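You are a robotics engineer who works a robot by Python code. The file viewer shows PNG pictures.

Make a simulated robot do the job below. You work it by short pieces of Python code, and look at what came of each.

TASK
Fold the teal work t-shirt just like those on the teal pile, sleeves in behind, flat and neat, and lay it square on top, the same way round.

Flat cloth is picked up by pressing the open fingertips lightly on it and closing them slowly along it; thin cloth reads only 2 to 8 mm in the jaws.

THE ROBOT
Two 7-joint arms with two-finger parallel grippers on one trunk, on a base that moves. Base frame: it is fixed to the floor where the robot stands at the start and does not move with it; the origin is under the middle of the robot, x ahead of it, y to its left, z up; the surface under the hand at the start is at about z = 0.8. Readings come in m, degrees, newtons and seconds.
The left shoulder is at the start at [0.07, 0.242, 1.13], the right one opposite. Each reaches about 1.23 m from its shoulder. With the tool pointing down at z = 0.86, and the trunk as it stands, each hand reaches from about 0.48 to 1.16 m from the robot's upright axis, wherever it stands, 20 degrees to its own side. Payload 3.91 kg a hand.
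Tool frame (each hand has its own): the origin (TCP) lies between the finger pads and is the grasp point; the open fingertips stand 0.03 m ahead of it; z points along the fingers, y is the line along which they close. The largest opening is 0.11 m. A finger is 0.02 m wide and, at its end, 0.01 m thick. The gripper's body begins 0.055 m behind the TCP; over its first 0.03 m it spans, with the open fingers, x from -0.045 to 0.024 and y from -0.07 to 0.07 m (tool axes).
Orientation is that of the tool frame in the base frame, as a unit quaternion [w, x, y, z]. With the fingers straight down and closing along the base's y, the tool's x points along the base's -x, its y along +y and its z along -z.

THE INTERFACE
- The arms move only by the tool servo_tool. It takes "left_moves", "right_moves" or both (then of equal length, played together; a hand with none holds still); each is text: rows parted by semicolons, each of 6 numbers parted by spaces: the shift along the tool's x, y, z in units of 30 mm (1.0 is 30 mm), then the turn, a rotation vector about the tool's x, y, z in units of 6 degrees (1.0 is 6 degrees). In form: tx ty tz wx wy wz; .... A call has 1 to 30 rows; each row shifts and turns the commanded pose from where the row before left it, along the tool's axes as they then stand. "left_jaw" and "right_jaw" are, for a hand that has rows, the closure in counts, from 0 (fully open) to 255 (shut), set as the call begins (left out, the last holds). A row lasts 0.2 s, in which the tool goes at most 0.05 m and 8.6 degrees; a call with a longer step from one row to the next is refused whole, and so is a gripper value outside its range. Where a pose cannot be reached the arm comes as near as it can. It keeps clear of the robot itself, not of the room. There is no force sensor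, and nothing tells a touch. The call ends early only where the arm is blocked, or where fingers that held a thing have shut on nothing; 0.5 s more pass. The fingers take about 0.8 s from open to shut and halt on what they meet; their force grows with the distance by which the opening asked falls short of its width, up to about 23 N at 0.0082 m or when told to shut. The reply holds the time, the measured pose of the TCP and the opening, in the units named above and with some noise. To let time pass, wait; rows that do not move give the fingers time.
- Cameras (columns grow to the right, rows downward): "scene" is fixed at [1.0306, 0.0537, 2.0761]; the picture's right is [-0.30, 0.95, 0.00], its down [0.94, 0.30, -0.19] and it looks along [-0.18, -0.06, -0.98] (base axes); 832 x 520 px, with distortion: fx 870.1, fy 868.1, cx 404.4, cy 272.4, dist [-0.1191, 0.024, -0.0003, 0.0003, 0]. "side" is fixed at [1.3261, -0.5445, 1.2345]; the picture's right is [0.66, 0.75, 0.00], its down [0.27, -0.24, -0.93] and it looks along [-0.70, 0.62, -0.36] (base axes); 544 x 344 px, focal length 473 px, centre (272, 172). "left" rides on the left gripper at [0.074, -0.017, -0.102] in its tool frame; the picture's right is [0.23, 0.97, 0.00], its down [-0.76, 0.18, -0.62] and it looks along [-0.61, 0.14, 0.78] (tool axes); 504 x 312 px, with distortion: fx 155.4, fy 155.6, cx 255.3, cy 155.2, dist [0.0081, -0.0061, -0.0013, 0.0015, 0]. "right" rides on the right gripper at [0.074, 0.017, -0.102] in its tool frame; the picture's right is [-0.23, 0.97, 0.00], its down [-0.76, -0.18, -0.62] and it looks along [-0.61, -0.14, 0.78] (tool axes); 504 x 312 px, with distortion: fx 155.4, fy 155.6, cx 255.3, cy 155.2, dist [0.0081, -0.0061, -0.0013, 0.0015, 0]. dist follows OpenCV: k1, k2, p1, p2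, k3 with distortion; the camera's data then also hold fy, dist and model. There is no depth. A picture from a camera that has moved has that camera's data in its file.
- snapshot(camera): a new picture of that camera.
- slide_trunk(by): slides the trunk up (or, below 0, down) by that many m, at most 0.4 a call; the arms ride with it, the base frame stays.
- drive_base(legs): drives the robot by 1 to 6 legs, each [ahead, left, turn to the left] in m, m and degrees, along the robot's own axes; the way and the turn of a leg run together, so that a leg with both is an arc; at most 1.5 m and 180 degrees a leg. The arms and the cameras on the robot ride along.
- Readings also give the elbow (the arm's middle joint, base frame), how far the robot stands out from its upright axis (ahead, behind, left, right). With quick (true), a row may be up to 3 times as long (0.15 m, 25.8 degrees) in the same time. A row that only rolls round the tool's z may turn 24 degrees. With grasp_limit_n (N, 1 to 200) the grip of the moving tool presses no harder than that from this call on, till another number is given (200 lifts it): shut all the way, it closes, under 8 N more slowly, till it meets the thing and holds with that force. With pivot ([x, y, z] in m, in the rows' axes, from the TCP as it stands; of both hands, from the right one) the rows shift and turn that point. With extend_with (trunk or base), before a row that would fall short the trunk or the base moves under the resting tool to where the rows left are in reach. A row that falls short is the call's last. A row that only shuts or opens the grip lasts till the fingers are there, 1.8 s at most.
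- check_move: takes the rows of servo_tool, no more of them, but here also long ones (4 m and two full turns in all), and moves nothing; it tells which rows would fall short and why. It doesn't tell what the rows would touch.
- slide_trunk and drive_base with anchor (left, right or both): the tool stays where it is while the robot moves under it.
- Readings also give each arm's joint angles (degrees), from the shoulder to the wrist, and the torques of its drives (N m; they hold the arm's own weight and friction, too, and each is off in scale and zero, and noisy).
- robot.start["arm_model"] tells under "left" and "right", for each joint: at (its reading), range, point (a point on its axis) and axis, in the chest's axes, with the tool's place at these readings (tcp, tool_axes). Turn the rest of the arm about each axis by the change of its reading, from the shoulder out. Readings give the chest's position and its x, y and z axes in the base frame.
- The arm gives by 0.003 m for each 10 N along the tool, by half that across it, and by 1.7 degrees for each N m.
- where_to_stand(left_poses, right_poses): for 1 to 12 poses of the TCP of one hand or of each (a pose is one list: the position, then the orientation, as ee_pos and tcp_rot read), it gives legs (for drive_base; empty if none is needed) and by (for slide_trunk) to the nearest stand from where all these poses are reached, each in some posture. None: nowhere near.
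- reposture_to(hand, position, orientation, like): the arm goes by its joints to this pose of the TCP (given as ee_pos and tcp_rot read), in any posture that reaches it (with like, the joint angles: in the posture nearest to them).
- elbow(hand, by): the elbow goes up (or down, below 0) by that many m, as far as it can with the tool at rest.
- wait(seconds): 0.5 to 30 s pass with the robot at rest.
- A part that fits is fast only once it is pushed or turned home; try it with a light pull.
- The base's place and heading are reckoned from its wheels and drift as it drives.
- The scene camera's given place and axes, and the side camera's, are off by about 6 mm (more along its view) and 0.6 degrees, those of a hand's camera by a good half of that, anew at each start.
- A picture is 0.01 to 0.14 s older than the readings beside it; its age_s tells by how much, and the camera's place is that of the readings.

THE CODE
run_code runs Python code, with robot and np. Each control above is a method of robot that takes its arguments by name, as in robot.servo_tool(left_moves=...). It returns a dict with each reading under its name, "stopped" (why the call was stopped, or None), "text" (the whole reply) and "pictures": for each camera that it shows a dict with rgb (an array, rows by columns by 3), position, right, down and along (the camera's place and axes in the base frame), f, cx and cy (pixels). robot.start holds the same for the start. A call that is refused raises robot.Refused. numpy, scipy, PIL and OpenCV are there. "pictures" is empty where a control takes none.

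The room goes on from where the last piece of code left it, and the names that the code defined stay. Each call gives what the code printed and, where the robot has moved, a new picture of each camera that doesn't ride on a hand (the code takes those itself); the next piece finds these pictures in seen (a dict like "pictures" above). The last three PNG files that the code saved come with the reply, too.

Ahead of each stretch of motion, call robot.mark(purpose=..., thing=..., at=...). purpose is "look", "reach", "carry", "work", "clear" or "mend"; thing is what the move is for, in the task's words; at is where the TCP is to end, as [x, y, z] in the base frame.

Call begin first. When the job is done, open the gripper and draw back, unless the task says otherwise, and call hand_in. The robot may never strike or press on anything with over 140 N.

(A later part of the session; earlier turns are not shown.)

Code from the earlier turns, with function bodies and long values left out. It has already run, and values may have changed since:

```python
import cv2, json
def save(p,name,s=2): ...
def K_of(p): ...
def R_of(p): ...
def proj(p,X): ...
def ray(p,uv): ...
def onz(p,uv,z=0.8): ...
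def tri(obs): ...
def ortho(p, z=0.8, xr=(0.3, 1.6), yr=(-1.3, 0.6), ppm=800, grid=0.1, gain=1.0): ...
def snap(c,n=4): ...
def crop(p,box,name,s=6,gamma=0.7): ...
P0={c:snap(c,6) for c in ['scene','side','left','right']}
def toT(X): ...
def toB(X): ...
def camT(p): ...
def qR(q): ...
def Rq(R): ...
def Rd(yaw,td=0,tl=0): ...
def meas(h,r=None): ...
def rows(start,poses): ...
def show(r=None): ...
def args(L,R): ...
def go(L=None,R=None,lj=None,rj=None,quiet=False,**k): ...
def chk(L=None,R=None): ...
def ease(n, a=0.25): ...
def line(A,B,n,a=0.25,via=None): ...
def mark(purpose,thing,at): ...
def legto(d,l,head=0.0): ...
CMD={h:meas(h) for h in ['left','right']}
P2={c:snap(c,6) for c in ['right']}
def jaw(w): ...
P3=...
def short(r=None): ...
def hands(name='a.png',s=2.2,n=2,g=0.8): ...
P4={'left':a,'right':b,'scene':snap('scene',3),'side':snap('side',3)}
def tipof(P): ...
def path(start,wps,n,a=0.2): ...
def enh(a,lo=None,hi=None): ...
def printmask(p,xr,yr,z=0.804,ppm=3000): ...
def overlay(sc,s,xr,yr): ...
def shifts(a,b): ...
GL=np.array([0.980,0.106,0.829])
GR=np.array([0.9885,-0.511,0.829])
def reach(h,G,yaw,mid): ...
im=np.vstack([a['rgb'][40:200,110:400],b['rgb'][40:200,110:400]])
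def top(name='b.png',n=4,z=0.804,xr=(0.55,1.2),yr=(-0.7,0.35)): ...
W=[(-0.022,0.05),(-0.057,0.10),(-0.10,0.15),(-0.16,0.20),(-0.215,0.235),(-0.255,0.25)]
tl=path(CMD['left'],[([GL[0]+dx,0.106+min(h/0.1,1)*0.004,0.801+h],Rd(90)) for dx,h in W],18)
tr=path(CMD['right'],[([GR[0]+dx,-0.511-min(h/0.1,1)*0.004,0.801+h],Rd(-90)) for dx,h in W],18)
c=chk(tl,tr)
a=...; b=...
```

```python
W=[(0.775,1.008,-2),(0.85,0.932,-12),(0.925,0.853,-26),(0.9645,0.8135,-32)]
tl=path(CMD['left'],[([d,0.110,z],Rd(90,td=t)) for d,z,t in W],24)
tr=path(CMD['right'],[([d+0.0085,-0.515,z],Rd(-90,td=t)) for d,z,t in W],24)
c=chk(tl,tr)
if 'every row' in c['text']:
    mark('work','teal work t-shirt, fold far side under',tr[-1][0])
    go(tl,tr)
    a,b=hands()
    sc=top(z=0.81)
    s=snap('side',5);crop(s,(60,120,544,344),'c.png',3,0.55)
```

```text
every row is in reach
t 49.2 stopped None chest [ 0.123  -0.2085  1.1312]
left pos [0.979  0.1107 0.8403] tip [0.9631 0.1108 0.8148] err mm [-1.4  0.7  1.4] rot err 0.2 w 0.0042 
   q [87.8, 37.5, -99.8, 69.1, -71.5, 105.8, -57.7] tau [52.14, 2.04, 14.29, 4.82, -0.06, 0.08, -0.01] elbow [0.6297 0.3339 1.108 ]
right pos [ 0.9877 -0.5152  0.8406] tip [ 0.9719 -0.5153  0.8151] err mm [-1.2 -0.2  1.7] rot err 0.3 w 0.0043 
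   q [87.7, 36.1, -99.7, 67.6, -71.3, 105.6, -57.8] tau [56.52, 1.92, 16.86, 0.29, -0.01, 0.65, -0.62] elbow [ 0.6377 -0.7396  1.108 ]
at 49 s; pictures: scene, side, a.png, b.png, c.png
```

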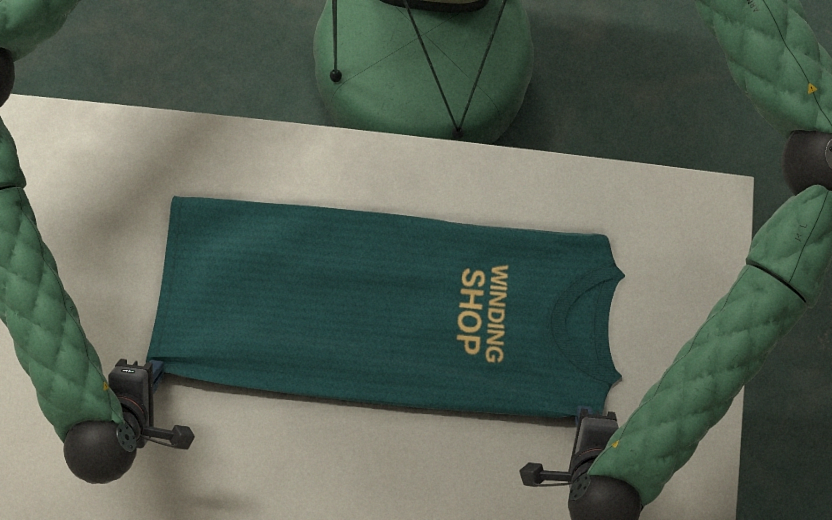

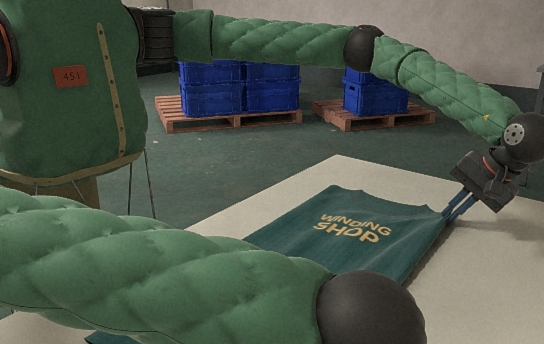

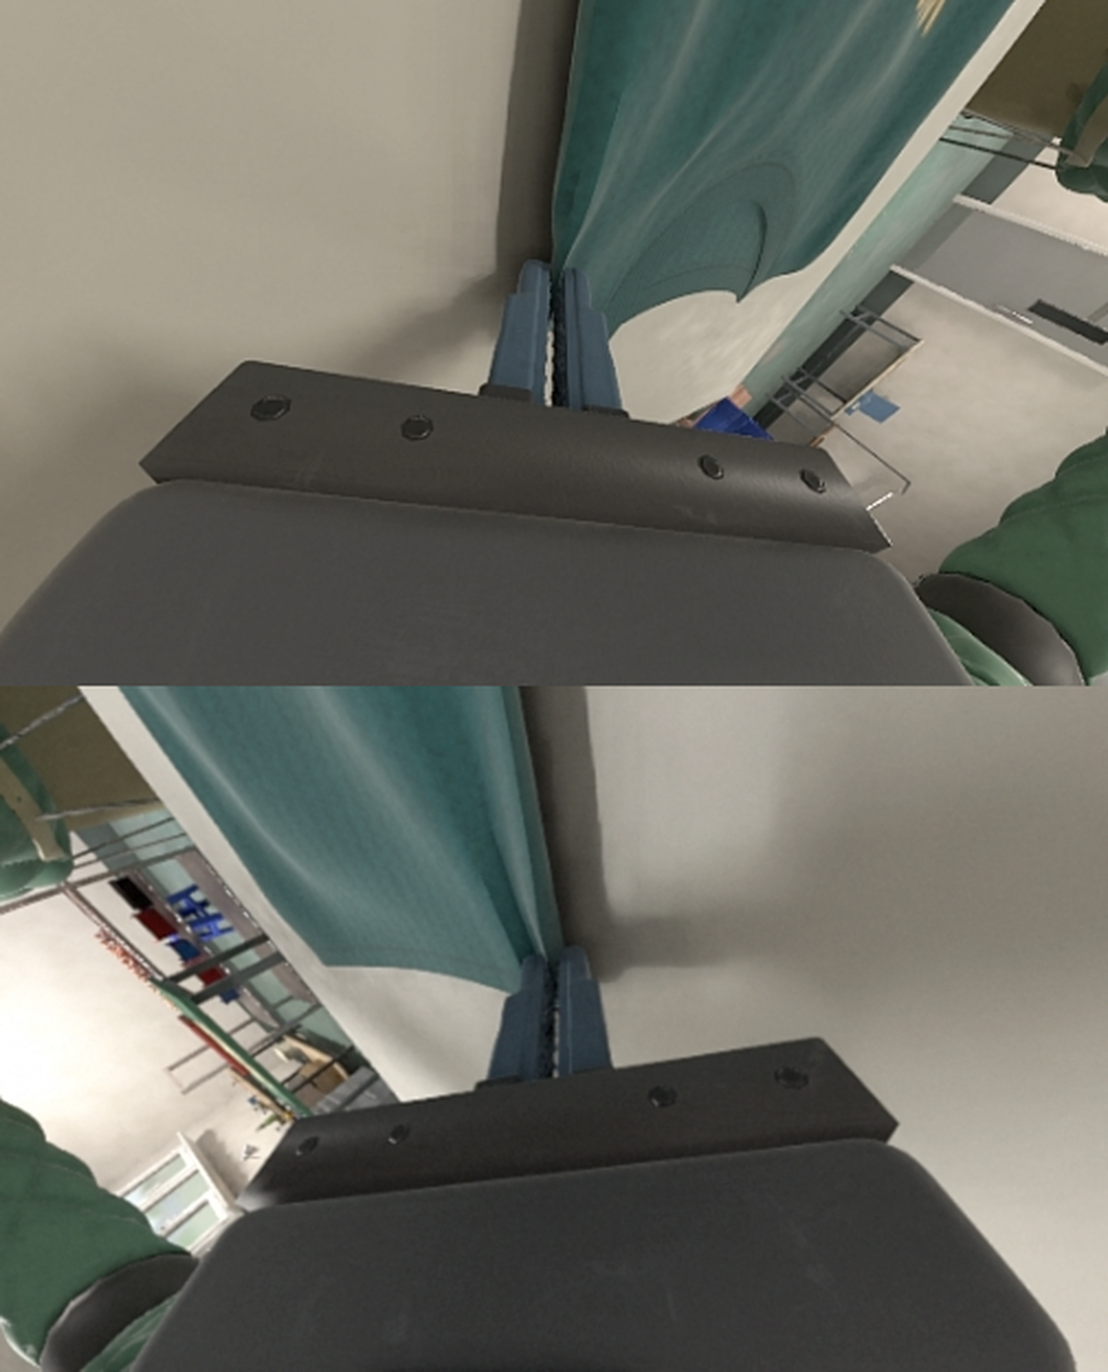

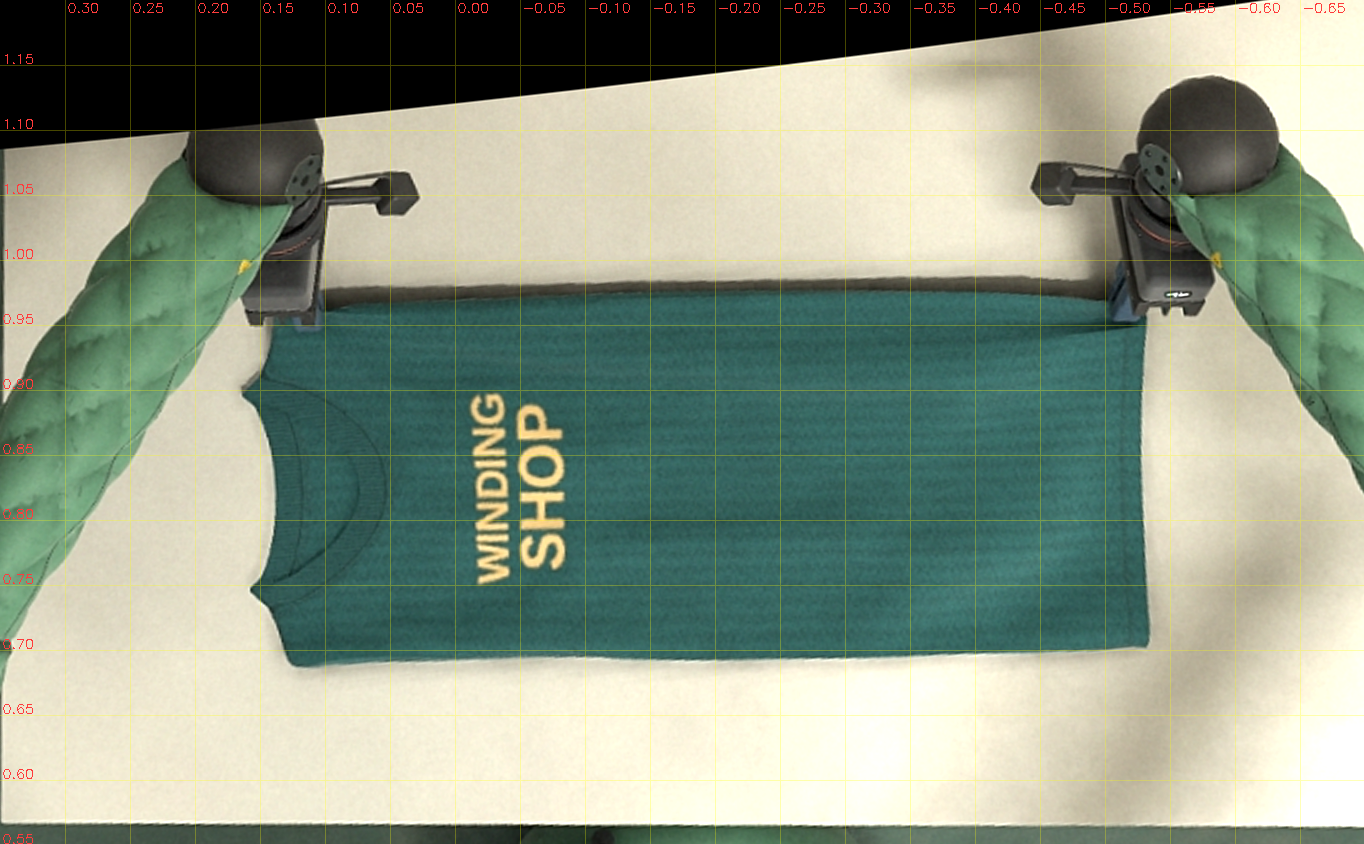

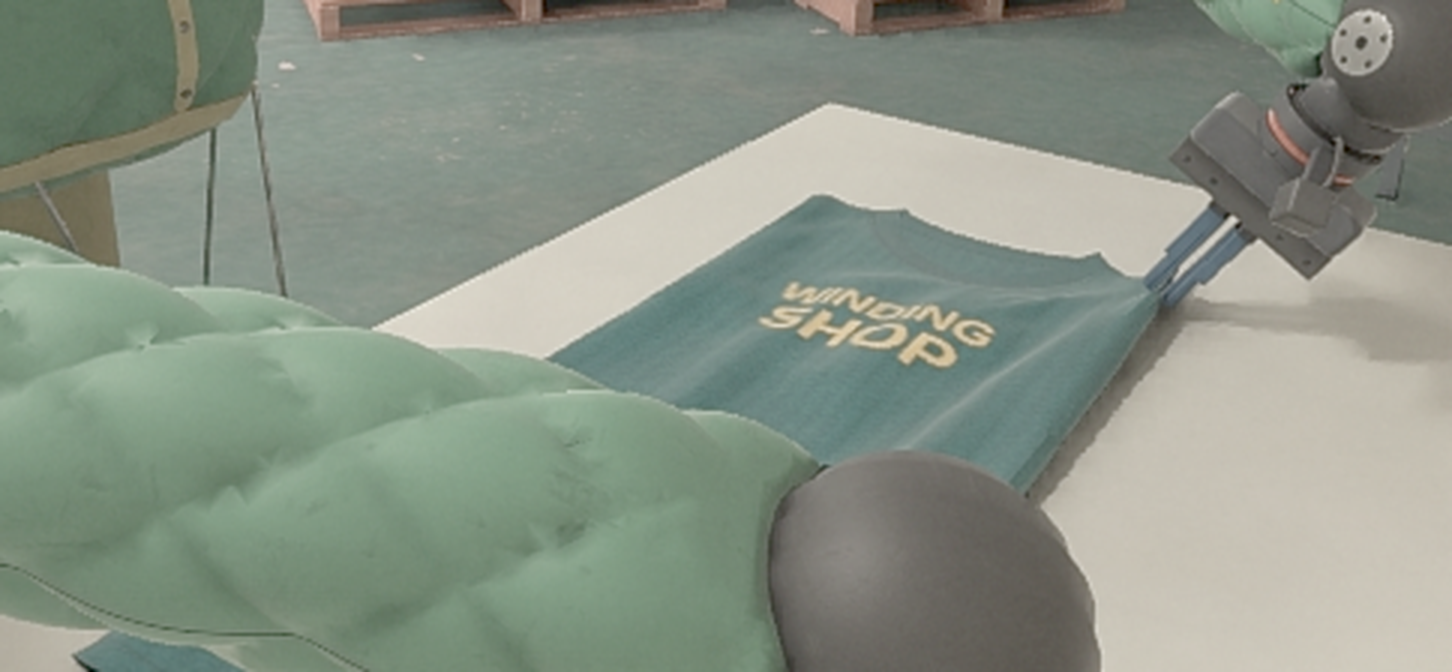

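```python
tl=path(CMD['left'],[([0.9755,0.109,0.8125],Rd(90,td=-32))],3)
tr=path(CMD['right'],[([0.990,-0.514,0.8125],Rd(-90,td=-32))],3)
go(tl,tr,quiet=True);short()
a,b=hands()
sc=top(z=0.81)
```

```text
l tip [0.9744 0.1097 0.814 ] err [-1.1  0.7  1.6] w 0.0042 tau [53.03, 1.82, 13.31, 4.47, -0.22, -0.01, -0.17]
r tip [ 0.9893 -0.5147  0.8145] err [-0.8 -0.6  2.1] w 0.0043 tau [56.76, 0.61, 16.17, 0.48, 0.12, 0.61, -0.55]
at 51 s; pictures: scene, side, a.png, b.png
```

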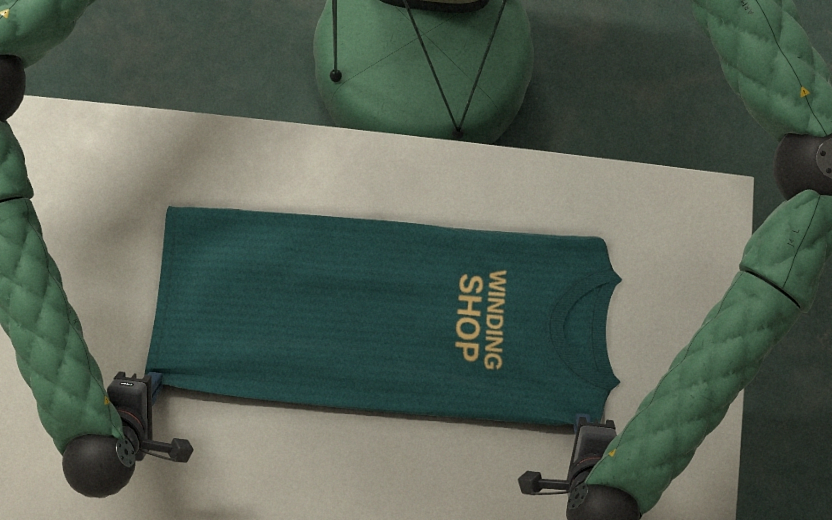

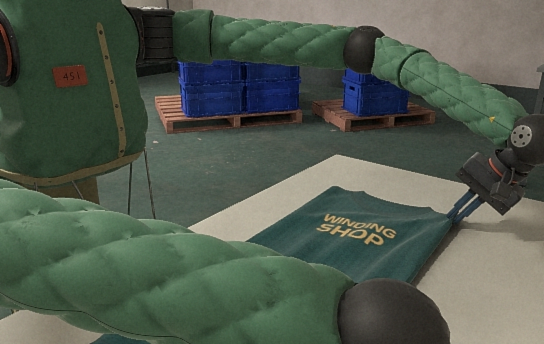

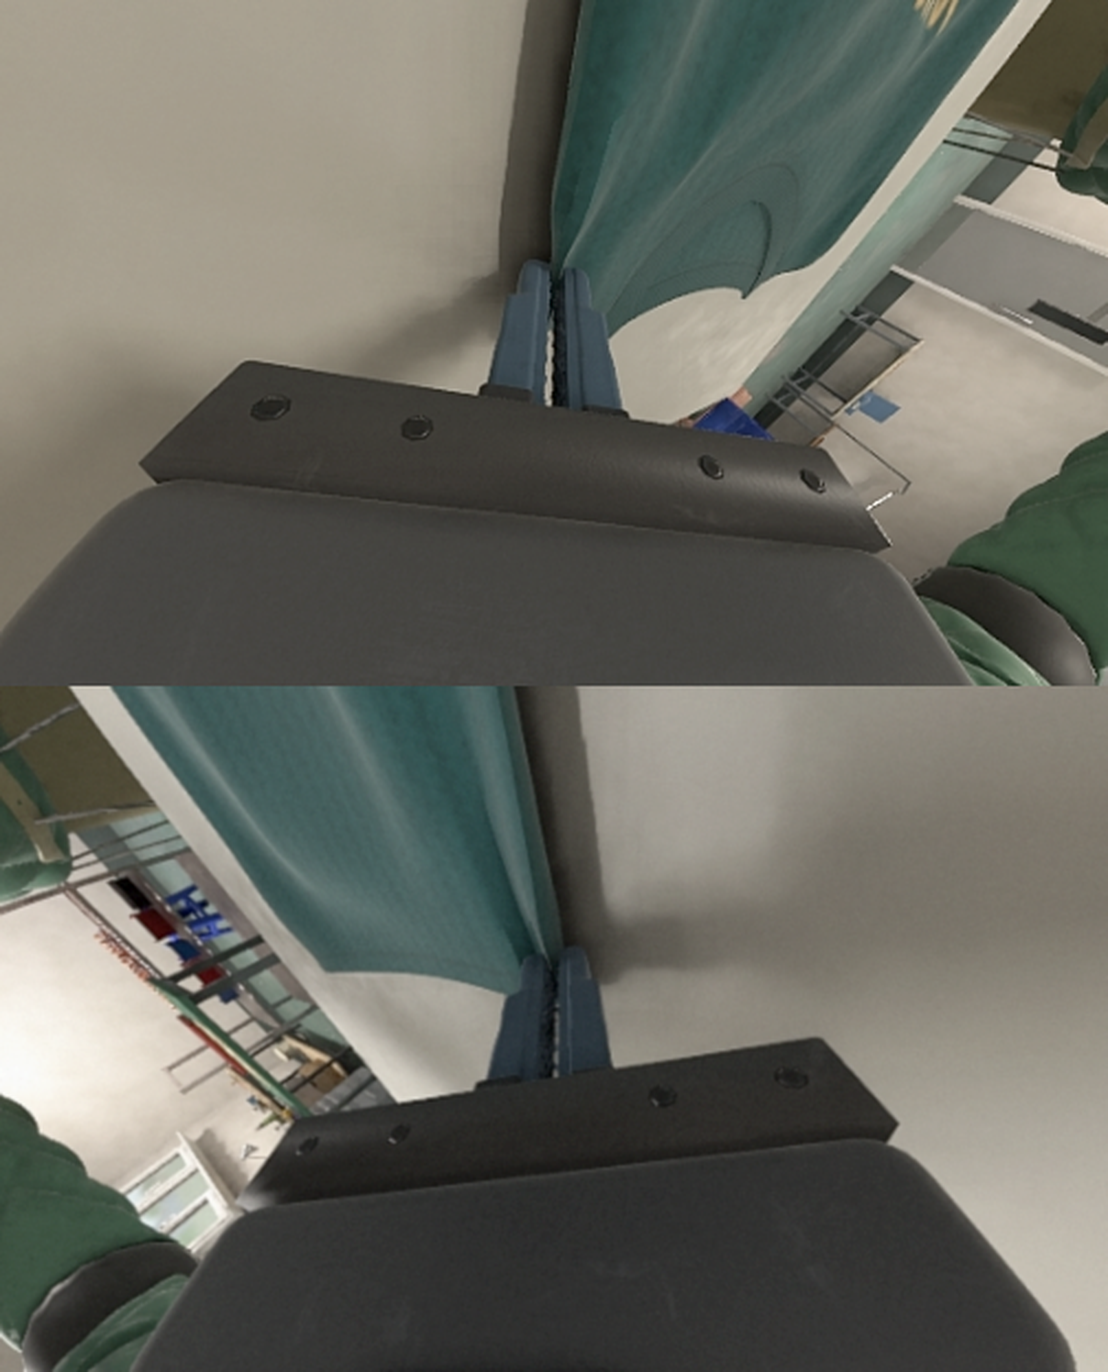

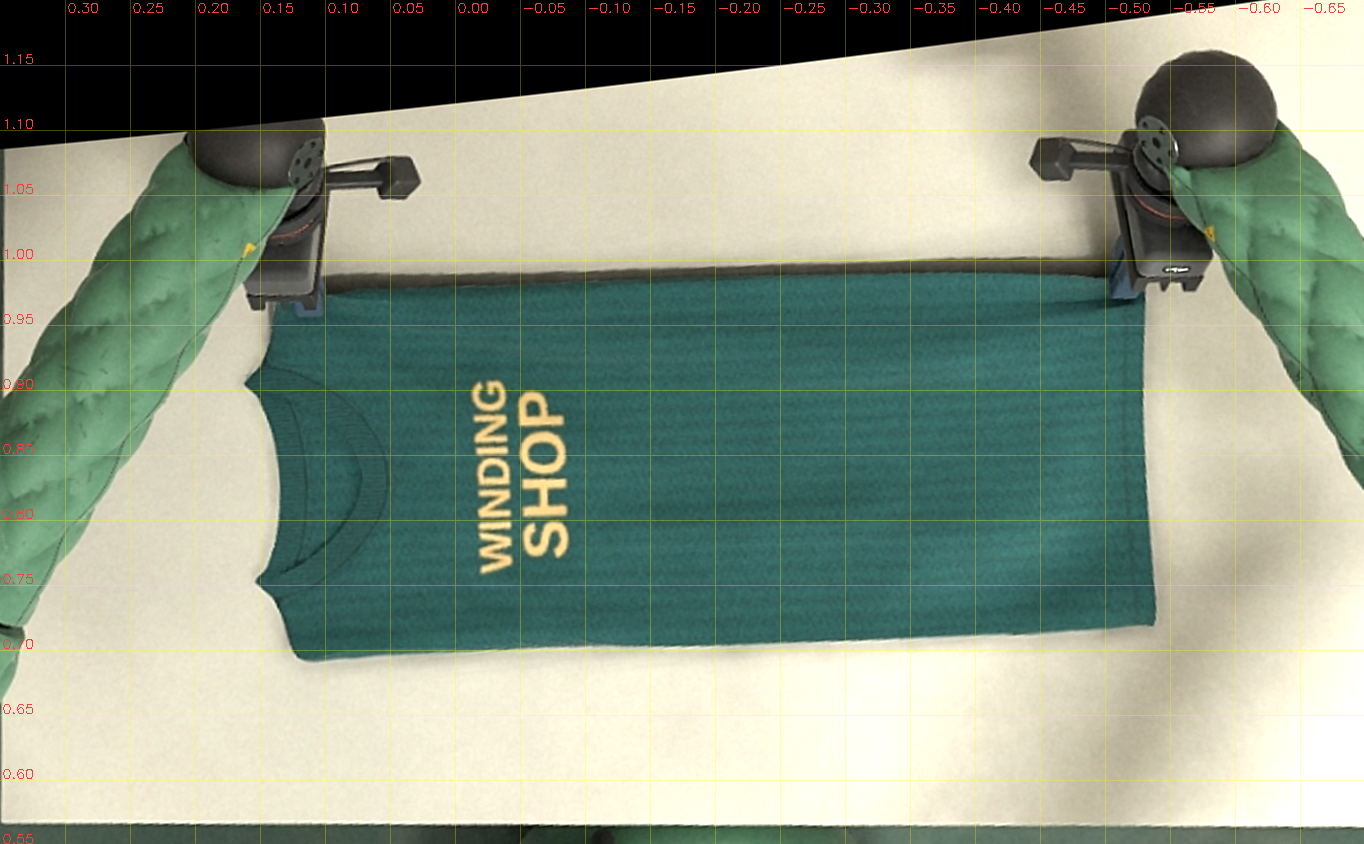

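```python
mark('clear','teal work t-shirt',[1.02,-0.514,0.89])
def rel(h,yaw):
    t=tipof(CMD[h])
    return [CMD[h],CMD[h]]+path(CMD[h],[(t+[0.024,0,0.015],Rd(yaw,td=-30)),(t+[0.034,0,0.055],Rd(yaw,td=-18))],6)
tl=rel('left',90);tr=rel('right',-90)
c=chk(tl,tr)
if 'every row' in c['text']:
    go(tl,tr,jaw(0.022),jaw(0.022),quiet=True);short()
    a,b=hands()
    sc=top(z=0.81,n=6)
    s=snap('side',5);crop(s,(60,120,544,344),'c.png',3,0.55)
```

```text
every row is in reach
l tip [1.0085 0.11   0.8694] err [-0.9  0.9  1.9] w 0.0222 tau [51.17, -0.38, 13.79, 5.48, 0.13, 0.0, -0.15]
r tip [ 1.0236 -0.5145  0.87  ] err [-0.4 -0.4  2.5] w 0.0223 tau [56.36, -0.67, 16.39, 0.42, 0.19, 0.53, -0.69]
at 53 s; pictures: scene, side, a.png, b.png, c.png
```

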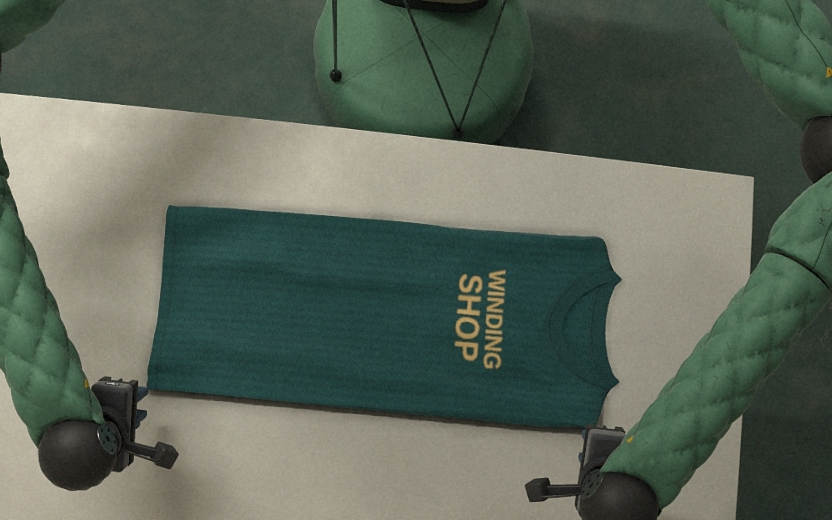

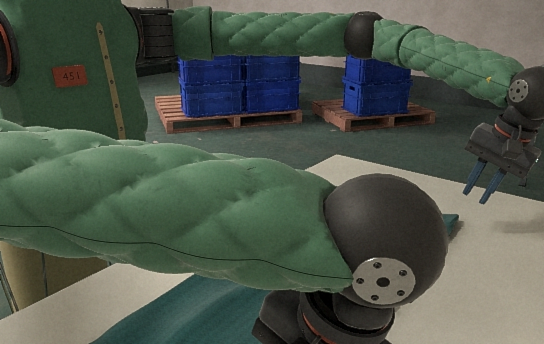

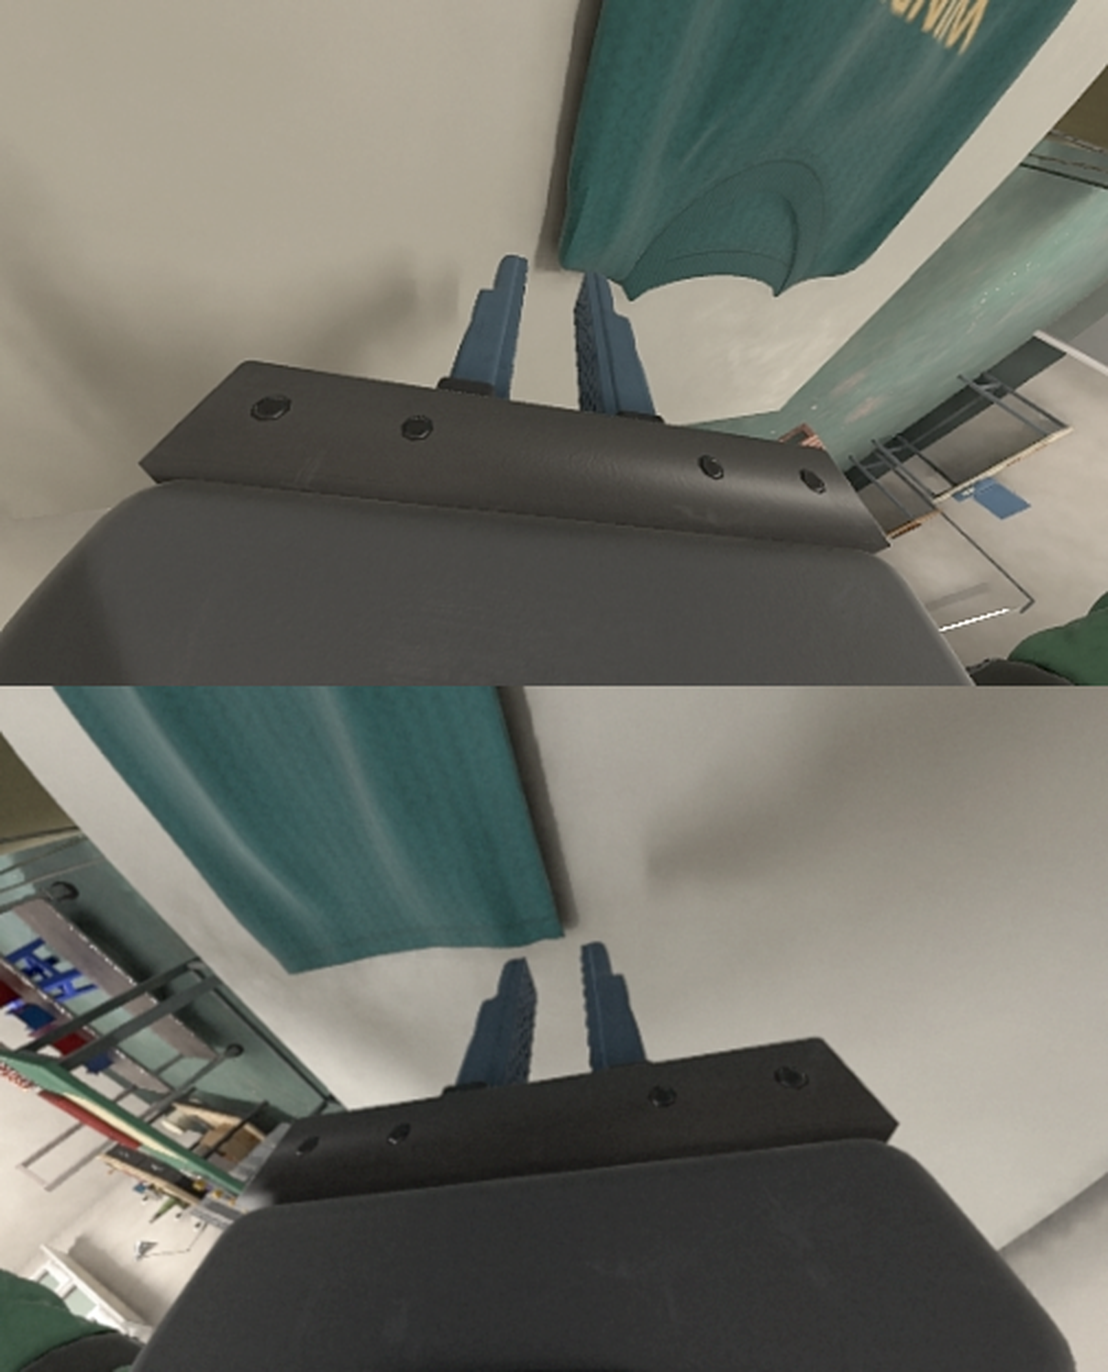

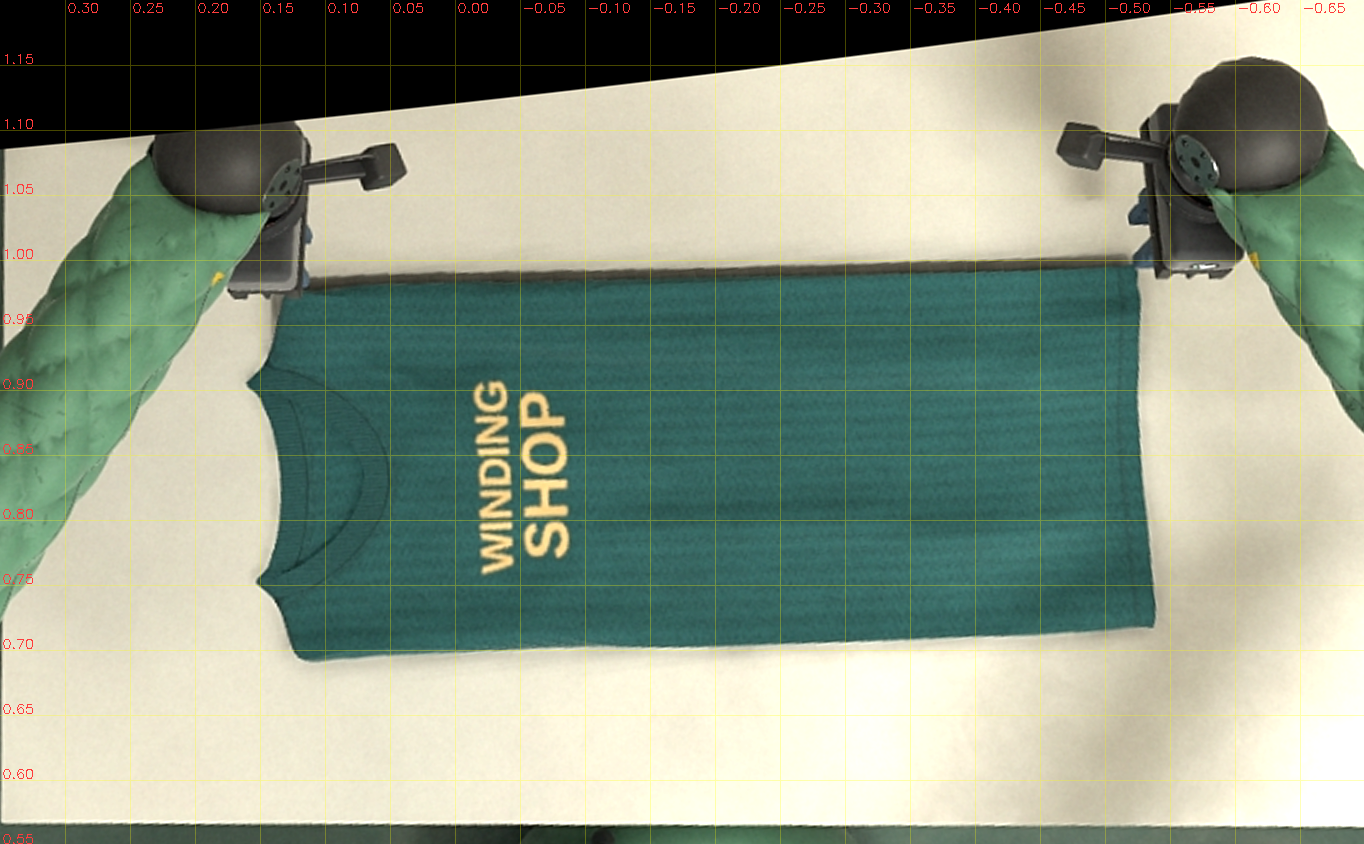

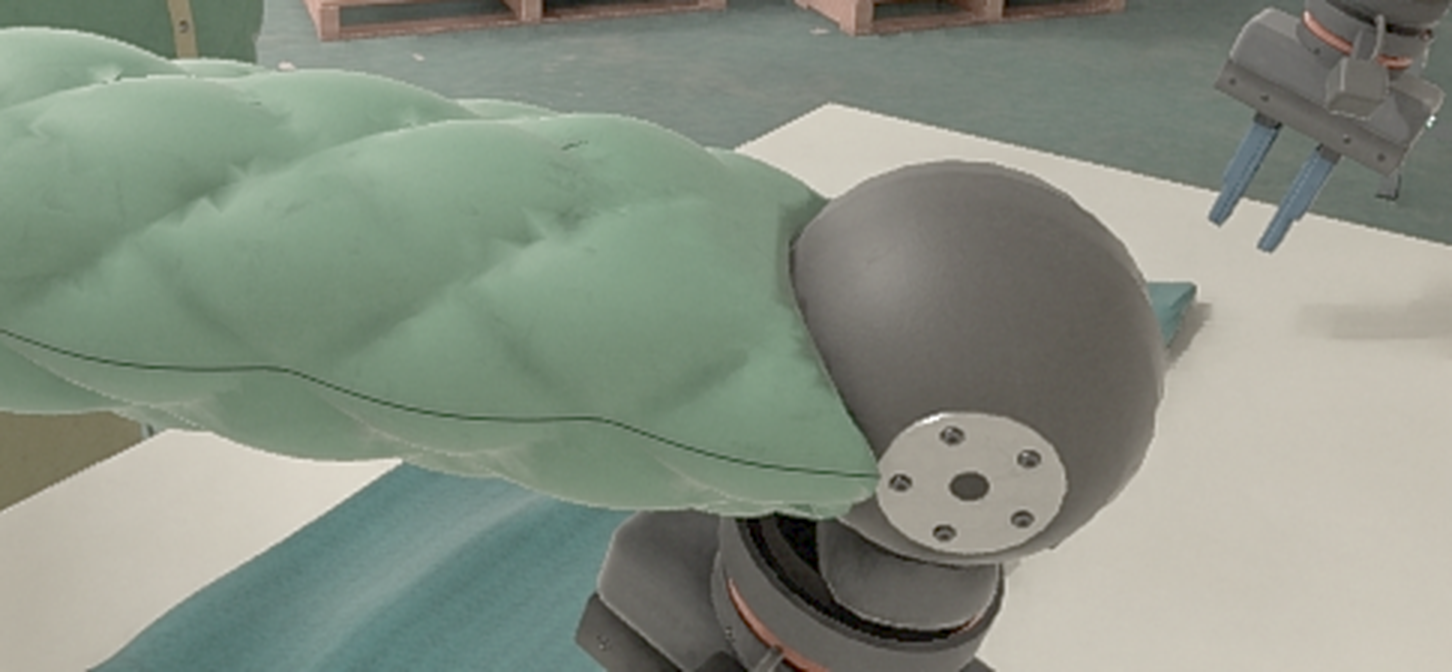

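```python
SC_strip=sc
save(np.hstack([ortho(camT(P2['right']),0.0,(-1.0,1.8),(-3.2,-0.5),280,0.2,1.6),ortho(camT(P3['right']),0.0,(-1.0,1.8),(-3.2,-0.5),280,0.2,1.6)]),'a.png',1)
crop(b,(0,60,200,312),'b.png',4,0.7)
def pano(p,az=(-170,-20),el=(-60,25),ppd=8):
    q=camT(p);A,E=np.meshgrid(np.radians(np.arange(az[1],az[0],-1/ppd)),np.radians(np.arange(el[1],el[0],-1/ppd)))
    X=q['position']+np.c_[(np.cos(E)*np.cos(A)).ravel(),(np.cos(E)*np.sin(A)).ravel(),np.sin(E).ravel()]
    uv=np.nan_to_num(proj(q,X),nan=-100).astype(np.float32).reshape(*A.shape,2)
    im=cv2.remap(p['rgb'],uv[...,0],uv[...,1],cv2.INTER_CUBIC); im=(255*(im/255.)**0.7).astype(np.uint8)
    for a_ in range(az[0],az[1],10): c_=int((az[1]-a_)*ppd);cv2.putText(im,str(a_),(c_,12),0,0.4,(255,0,0),1);cv2.line(im,(c_,0),(c_,20),(255,0,0),1)
    for e_ in range(el[0],el[1],10): r_=int((el[1]-e_)*ppd);cv2.putText(im,str(e_),(2,r_),0,0.4,(255,0,0),1);cv2.line(im,(0,r_),(30,r_),(255,0,0),1)
    cv2.putText(im,str(np.round(q['position'],2)),(500,40),0,0.6,(255,255,0),1)
    return im
save(np.vstack([pano(P0['right'],el=(-50,15)),pano(P2['right'],el=(-50,15)),pano(b,el=(-50,15))]),'c.png',1)
```

```text
at 53 s; pictures: a.png, b.png, c.png
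```

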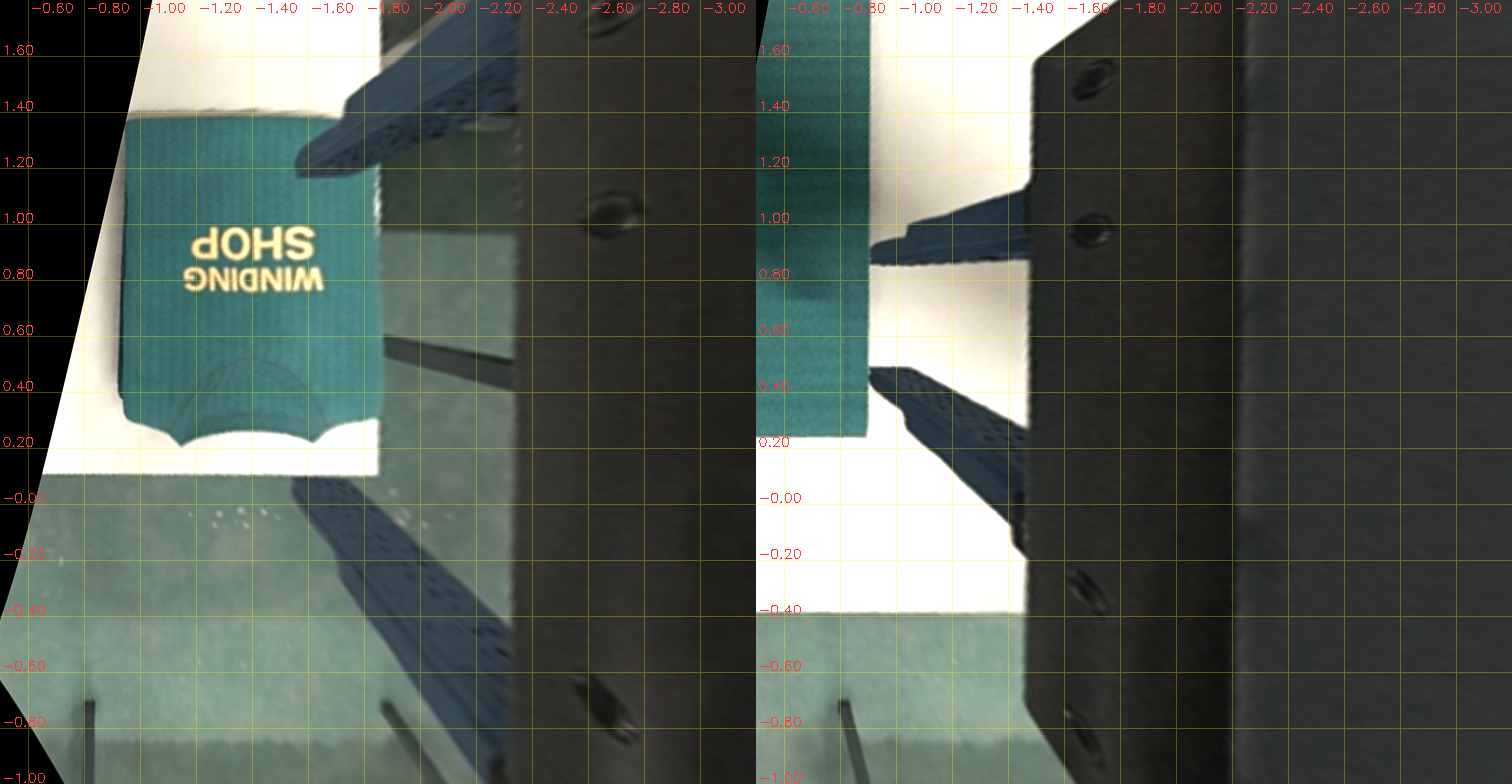

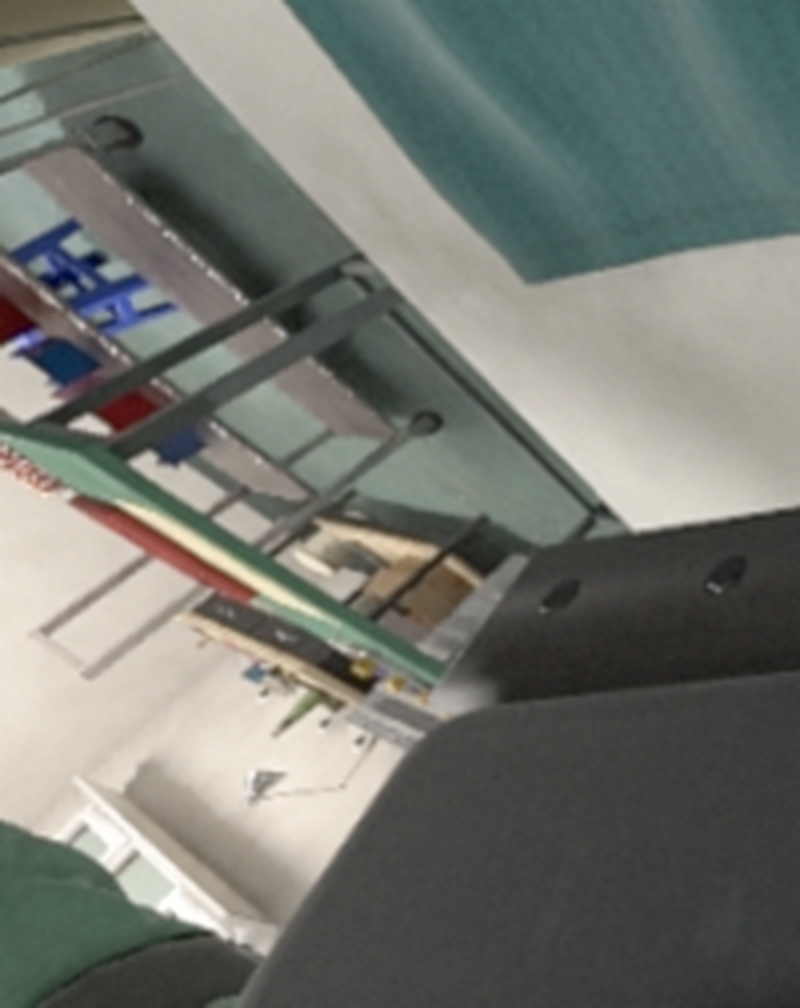

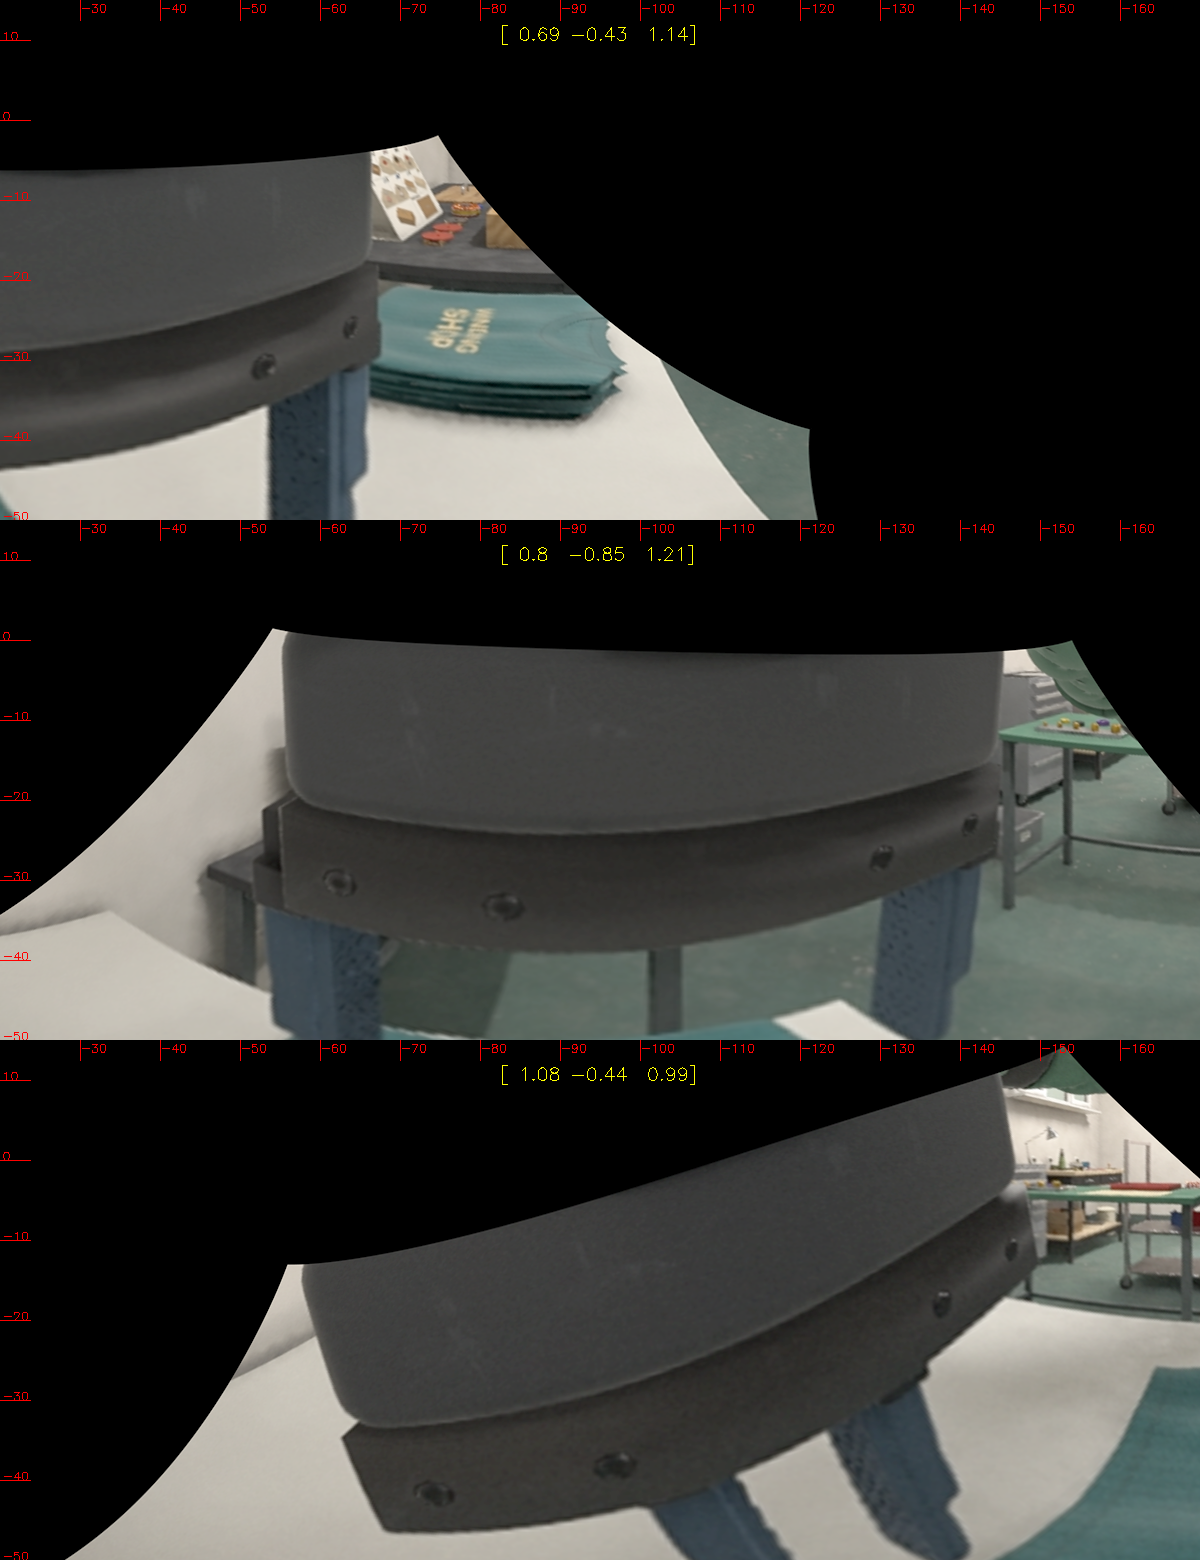

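```python
CEN=np.array([0.8545,-0.213]);HS=0.0915;SK=2.2
def pair(c,z,ang,td=0,hs=HS):
    """tip poses of (left,right); ang=0: left hand is the far one; ang=90: left hand is the left one"""
    a=np.radians(ang);u=np.array([np.cos(a),np.sin(a)])*hs
    return (np.r_[np.array(c)+u,z],Rd(180+ang,td=td)),(np.r_[np.array(c)-u,z],Rd(-180+ang,td=td))
def tcp(w): return (np.array(w[0])-0.03*w[1][:,2],w[1])
gl,gr=pair(CEN,0.8012,SK)
def up(w,h): return (w[0]+[0,0,h],w[1])
tl=path(CMD['left'],[([0.985,-0.04,0.895],Rd(135,td=-6)),(gl[0]+[0.003,0.02,0.07],Rd(178)),up(gl,0.025)],15)
tr=path(CMD['right'],[([0.85,-0.42,0.895],Rd(-135,td=-6)),(gr[0]+[0.003,-0.02,0.07],Rd(-174)),up(gr,0.025)],15)
chk(tl,tr)
ch=[pair(CEN,0.8012,SK),pair(CEN,0.92,SK),pair(CEN,1.02,SK)]+[pair(CEN+(np.array([0.62,-0.21-0.12])-CEN)*k/4,1.02,SK+(90-SK)*k/4) for k in range(1,5)]+[pair([d,-0.33],z-0.21,90,t) for d,z,t in [(0.70,1.13,-3),(0.8,1.03,-10),(0.9,0.93,-22),(0.955,0.865,-32),(0.99,0.92,-20)]]
chk(tl[2::3]+[tcp(c_[0]) for c_ in ch],tr[2::3]+[tcp(c_[1]) for c_ in ch])
```

```text
every row is in reach
every row is in reach
at 53 s; pictures: scene, side
```

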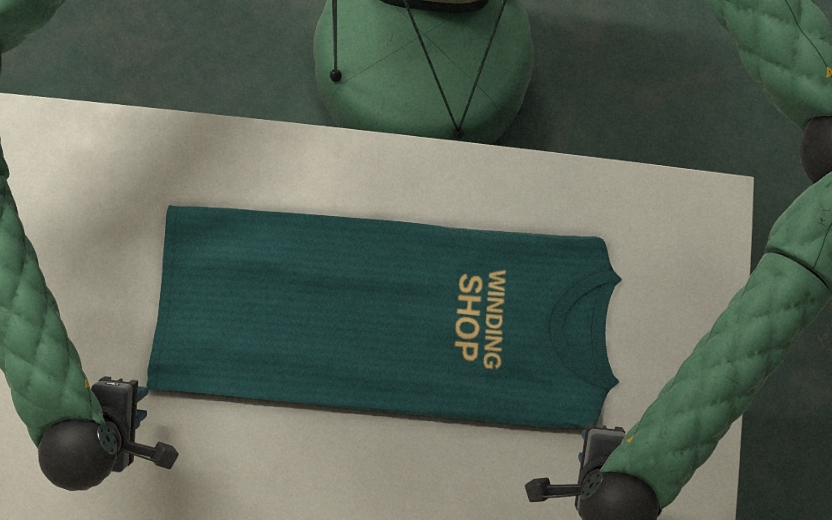

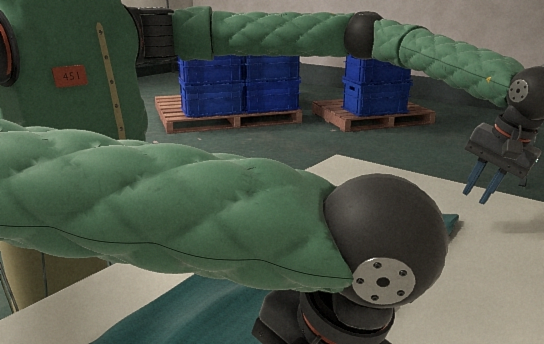

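```python
mark('reach','teal work t-shirt, middle fold line',tcp(gr)[0])
go(tl,tr,jaw(0.066),jaw(0.066))
a,b=hands()
save(np.hstack([ortho(camT(a),0.808,(0.65,1.05),(-0.6,0.2),1000,0.05,1.3),ortho(camT(b),0.808,(0.65,1.05),(-0.6,0.2),1000,0.05,1.3)]),'b.png',1)
s=snap('side',5);crop(s,(60,120,544,344),'c.png',3,0.55)
```

```text
t 56.4 stopped None chest [ 0.1218 -0.209   1.1292]
left pos [ 0.9447 -0.2091  0.858 ] tip [ 0.9448 -0.2091  0.828 ] err mm [-1.2  0.4  1.8] rot err 0.2 w 0.0659 
   q [93.1, 23.7, -102.2, 88.8, -87.5, 79.0, 66.8] tau [51.56, 0.25, 16.18, 4.41, -0.34, -0.31, 0.01] elbow [0.688  0.2179 1.15  ]
right pos [ 0.7618 -0.2175  0.8574] tip [ 0.7618 -0.2175  0.8274] err mm [-1.2 -1.   1.2] rot err 0.3 w 0.0662 
   q [93.7, 31.2, -102.7, 115.2, -92.5, 78.9, 81.5] tau [47.73, 0.35, 18.07, 2.31, -0.11, 0.19, -0.72] elbow [ 0.6605 -0.7002  1.153 ]
at 56 s; pictures: scene, side, a.png, b.png, c.png
```

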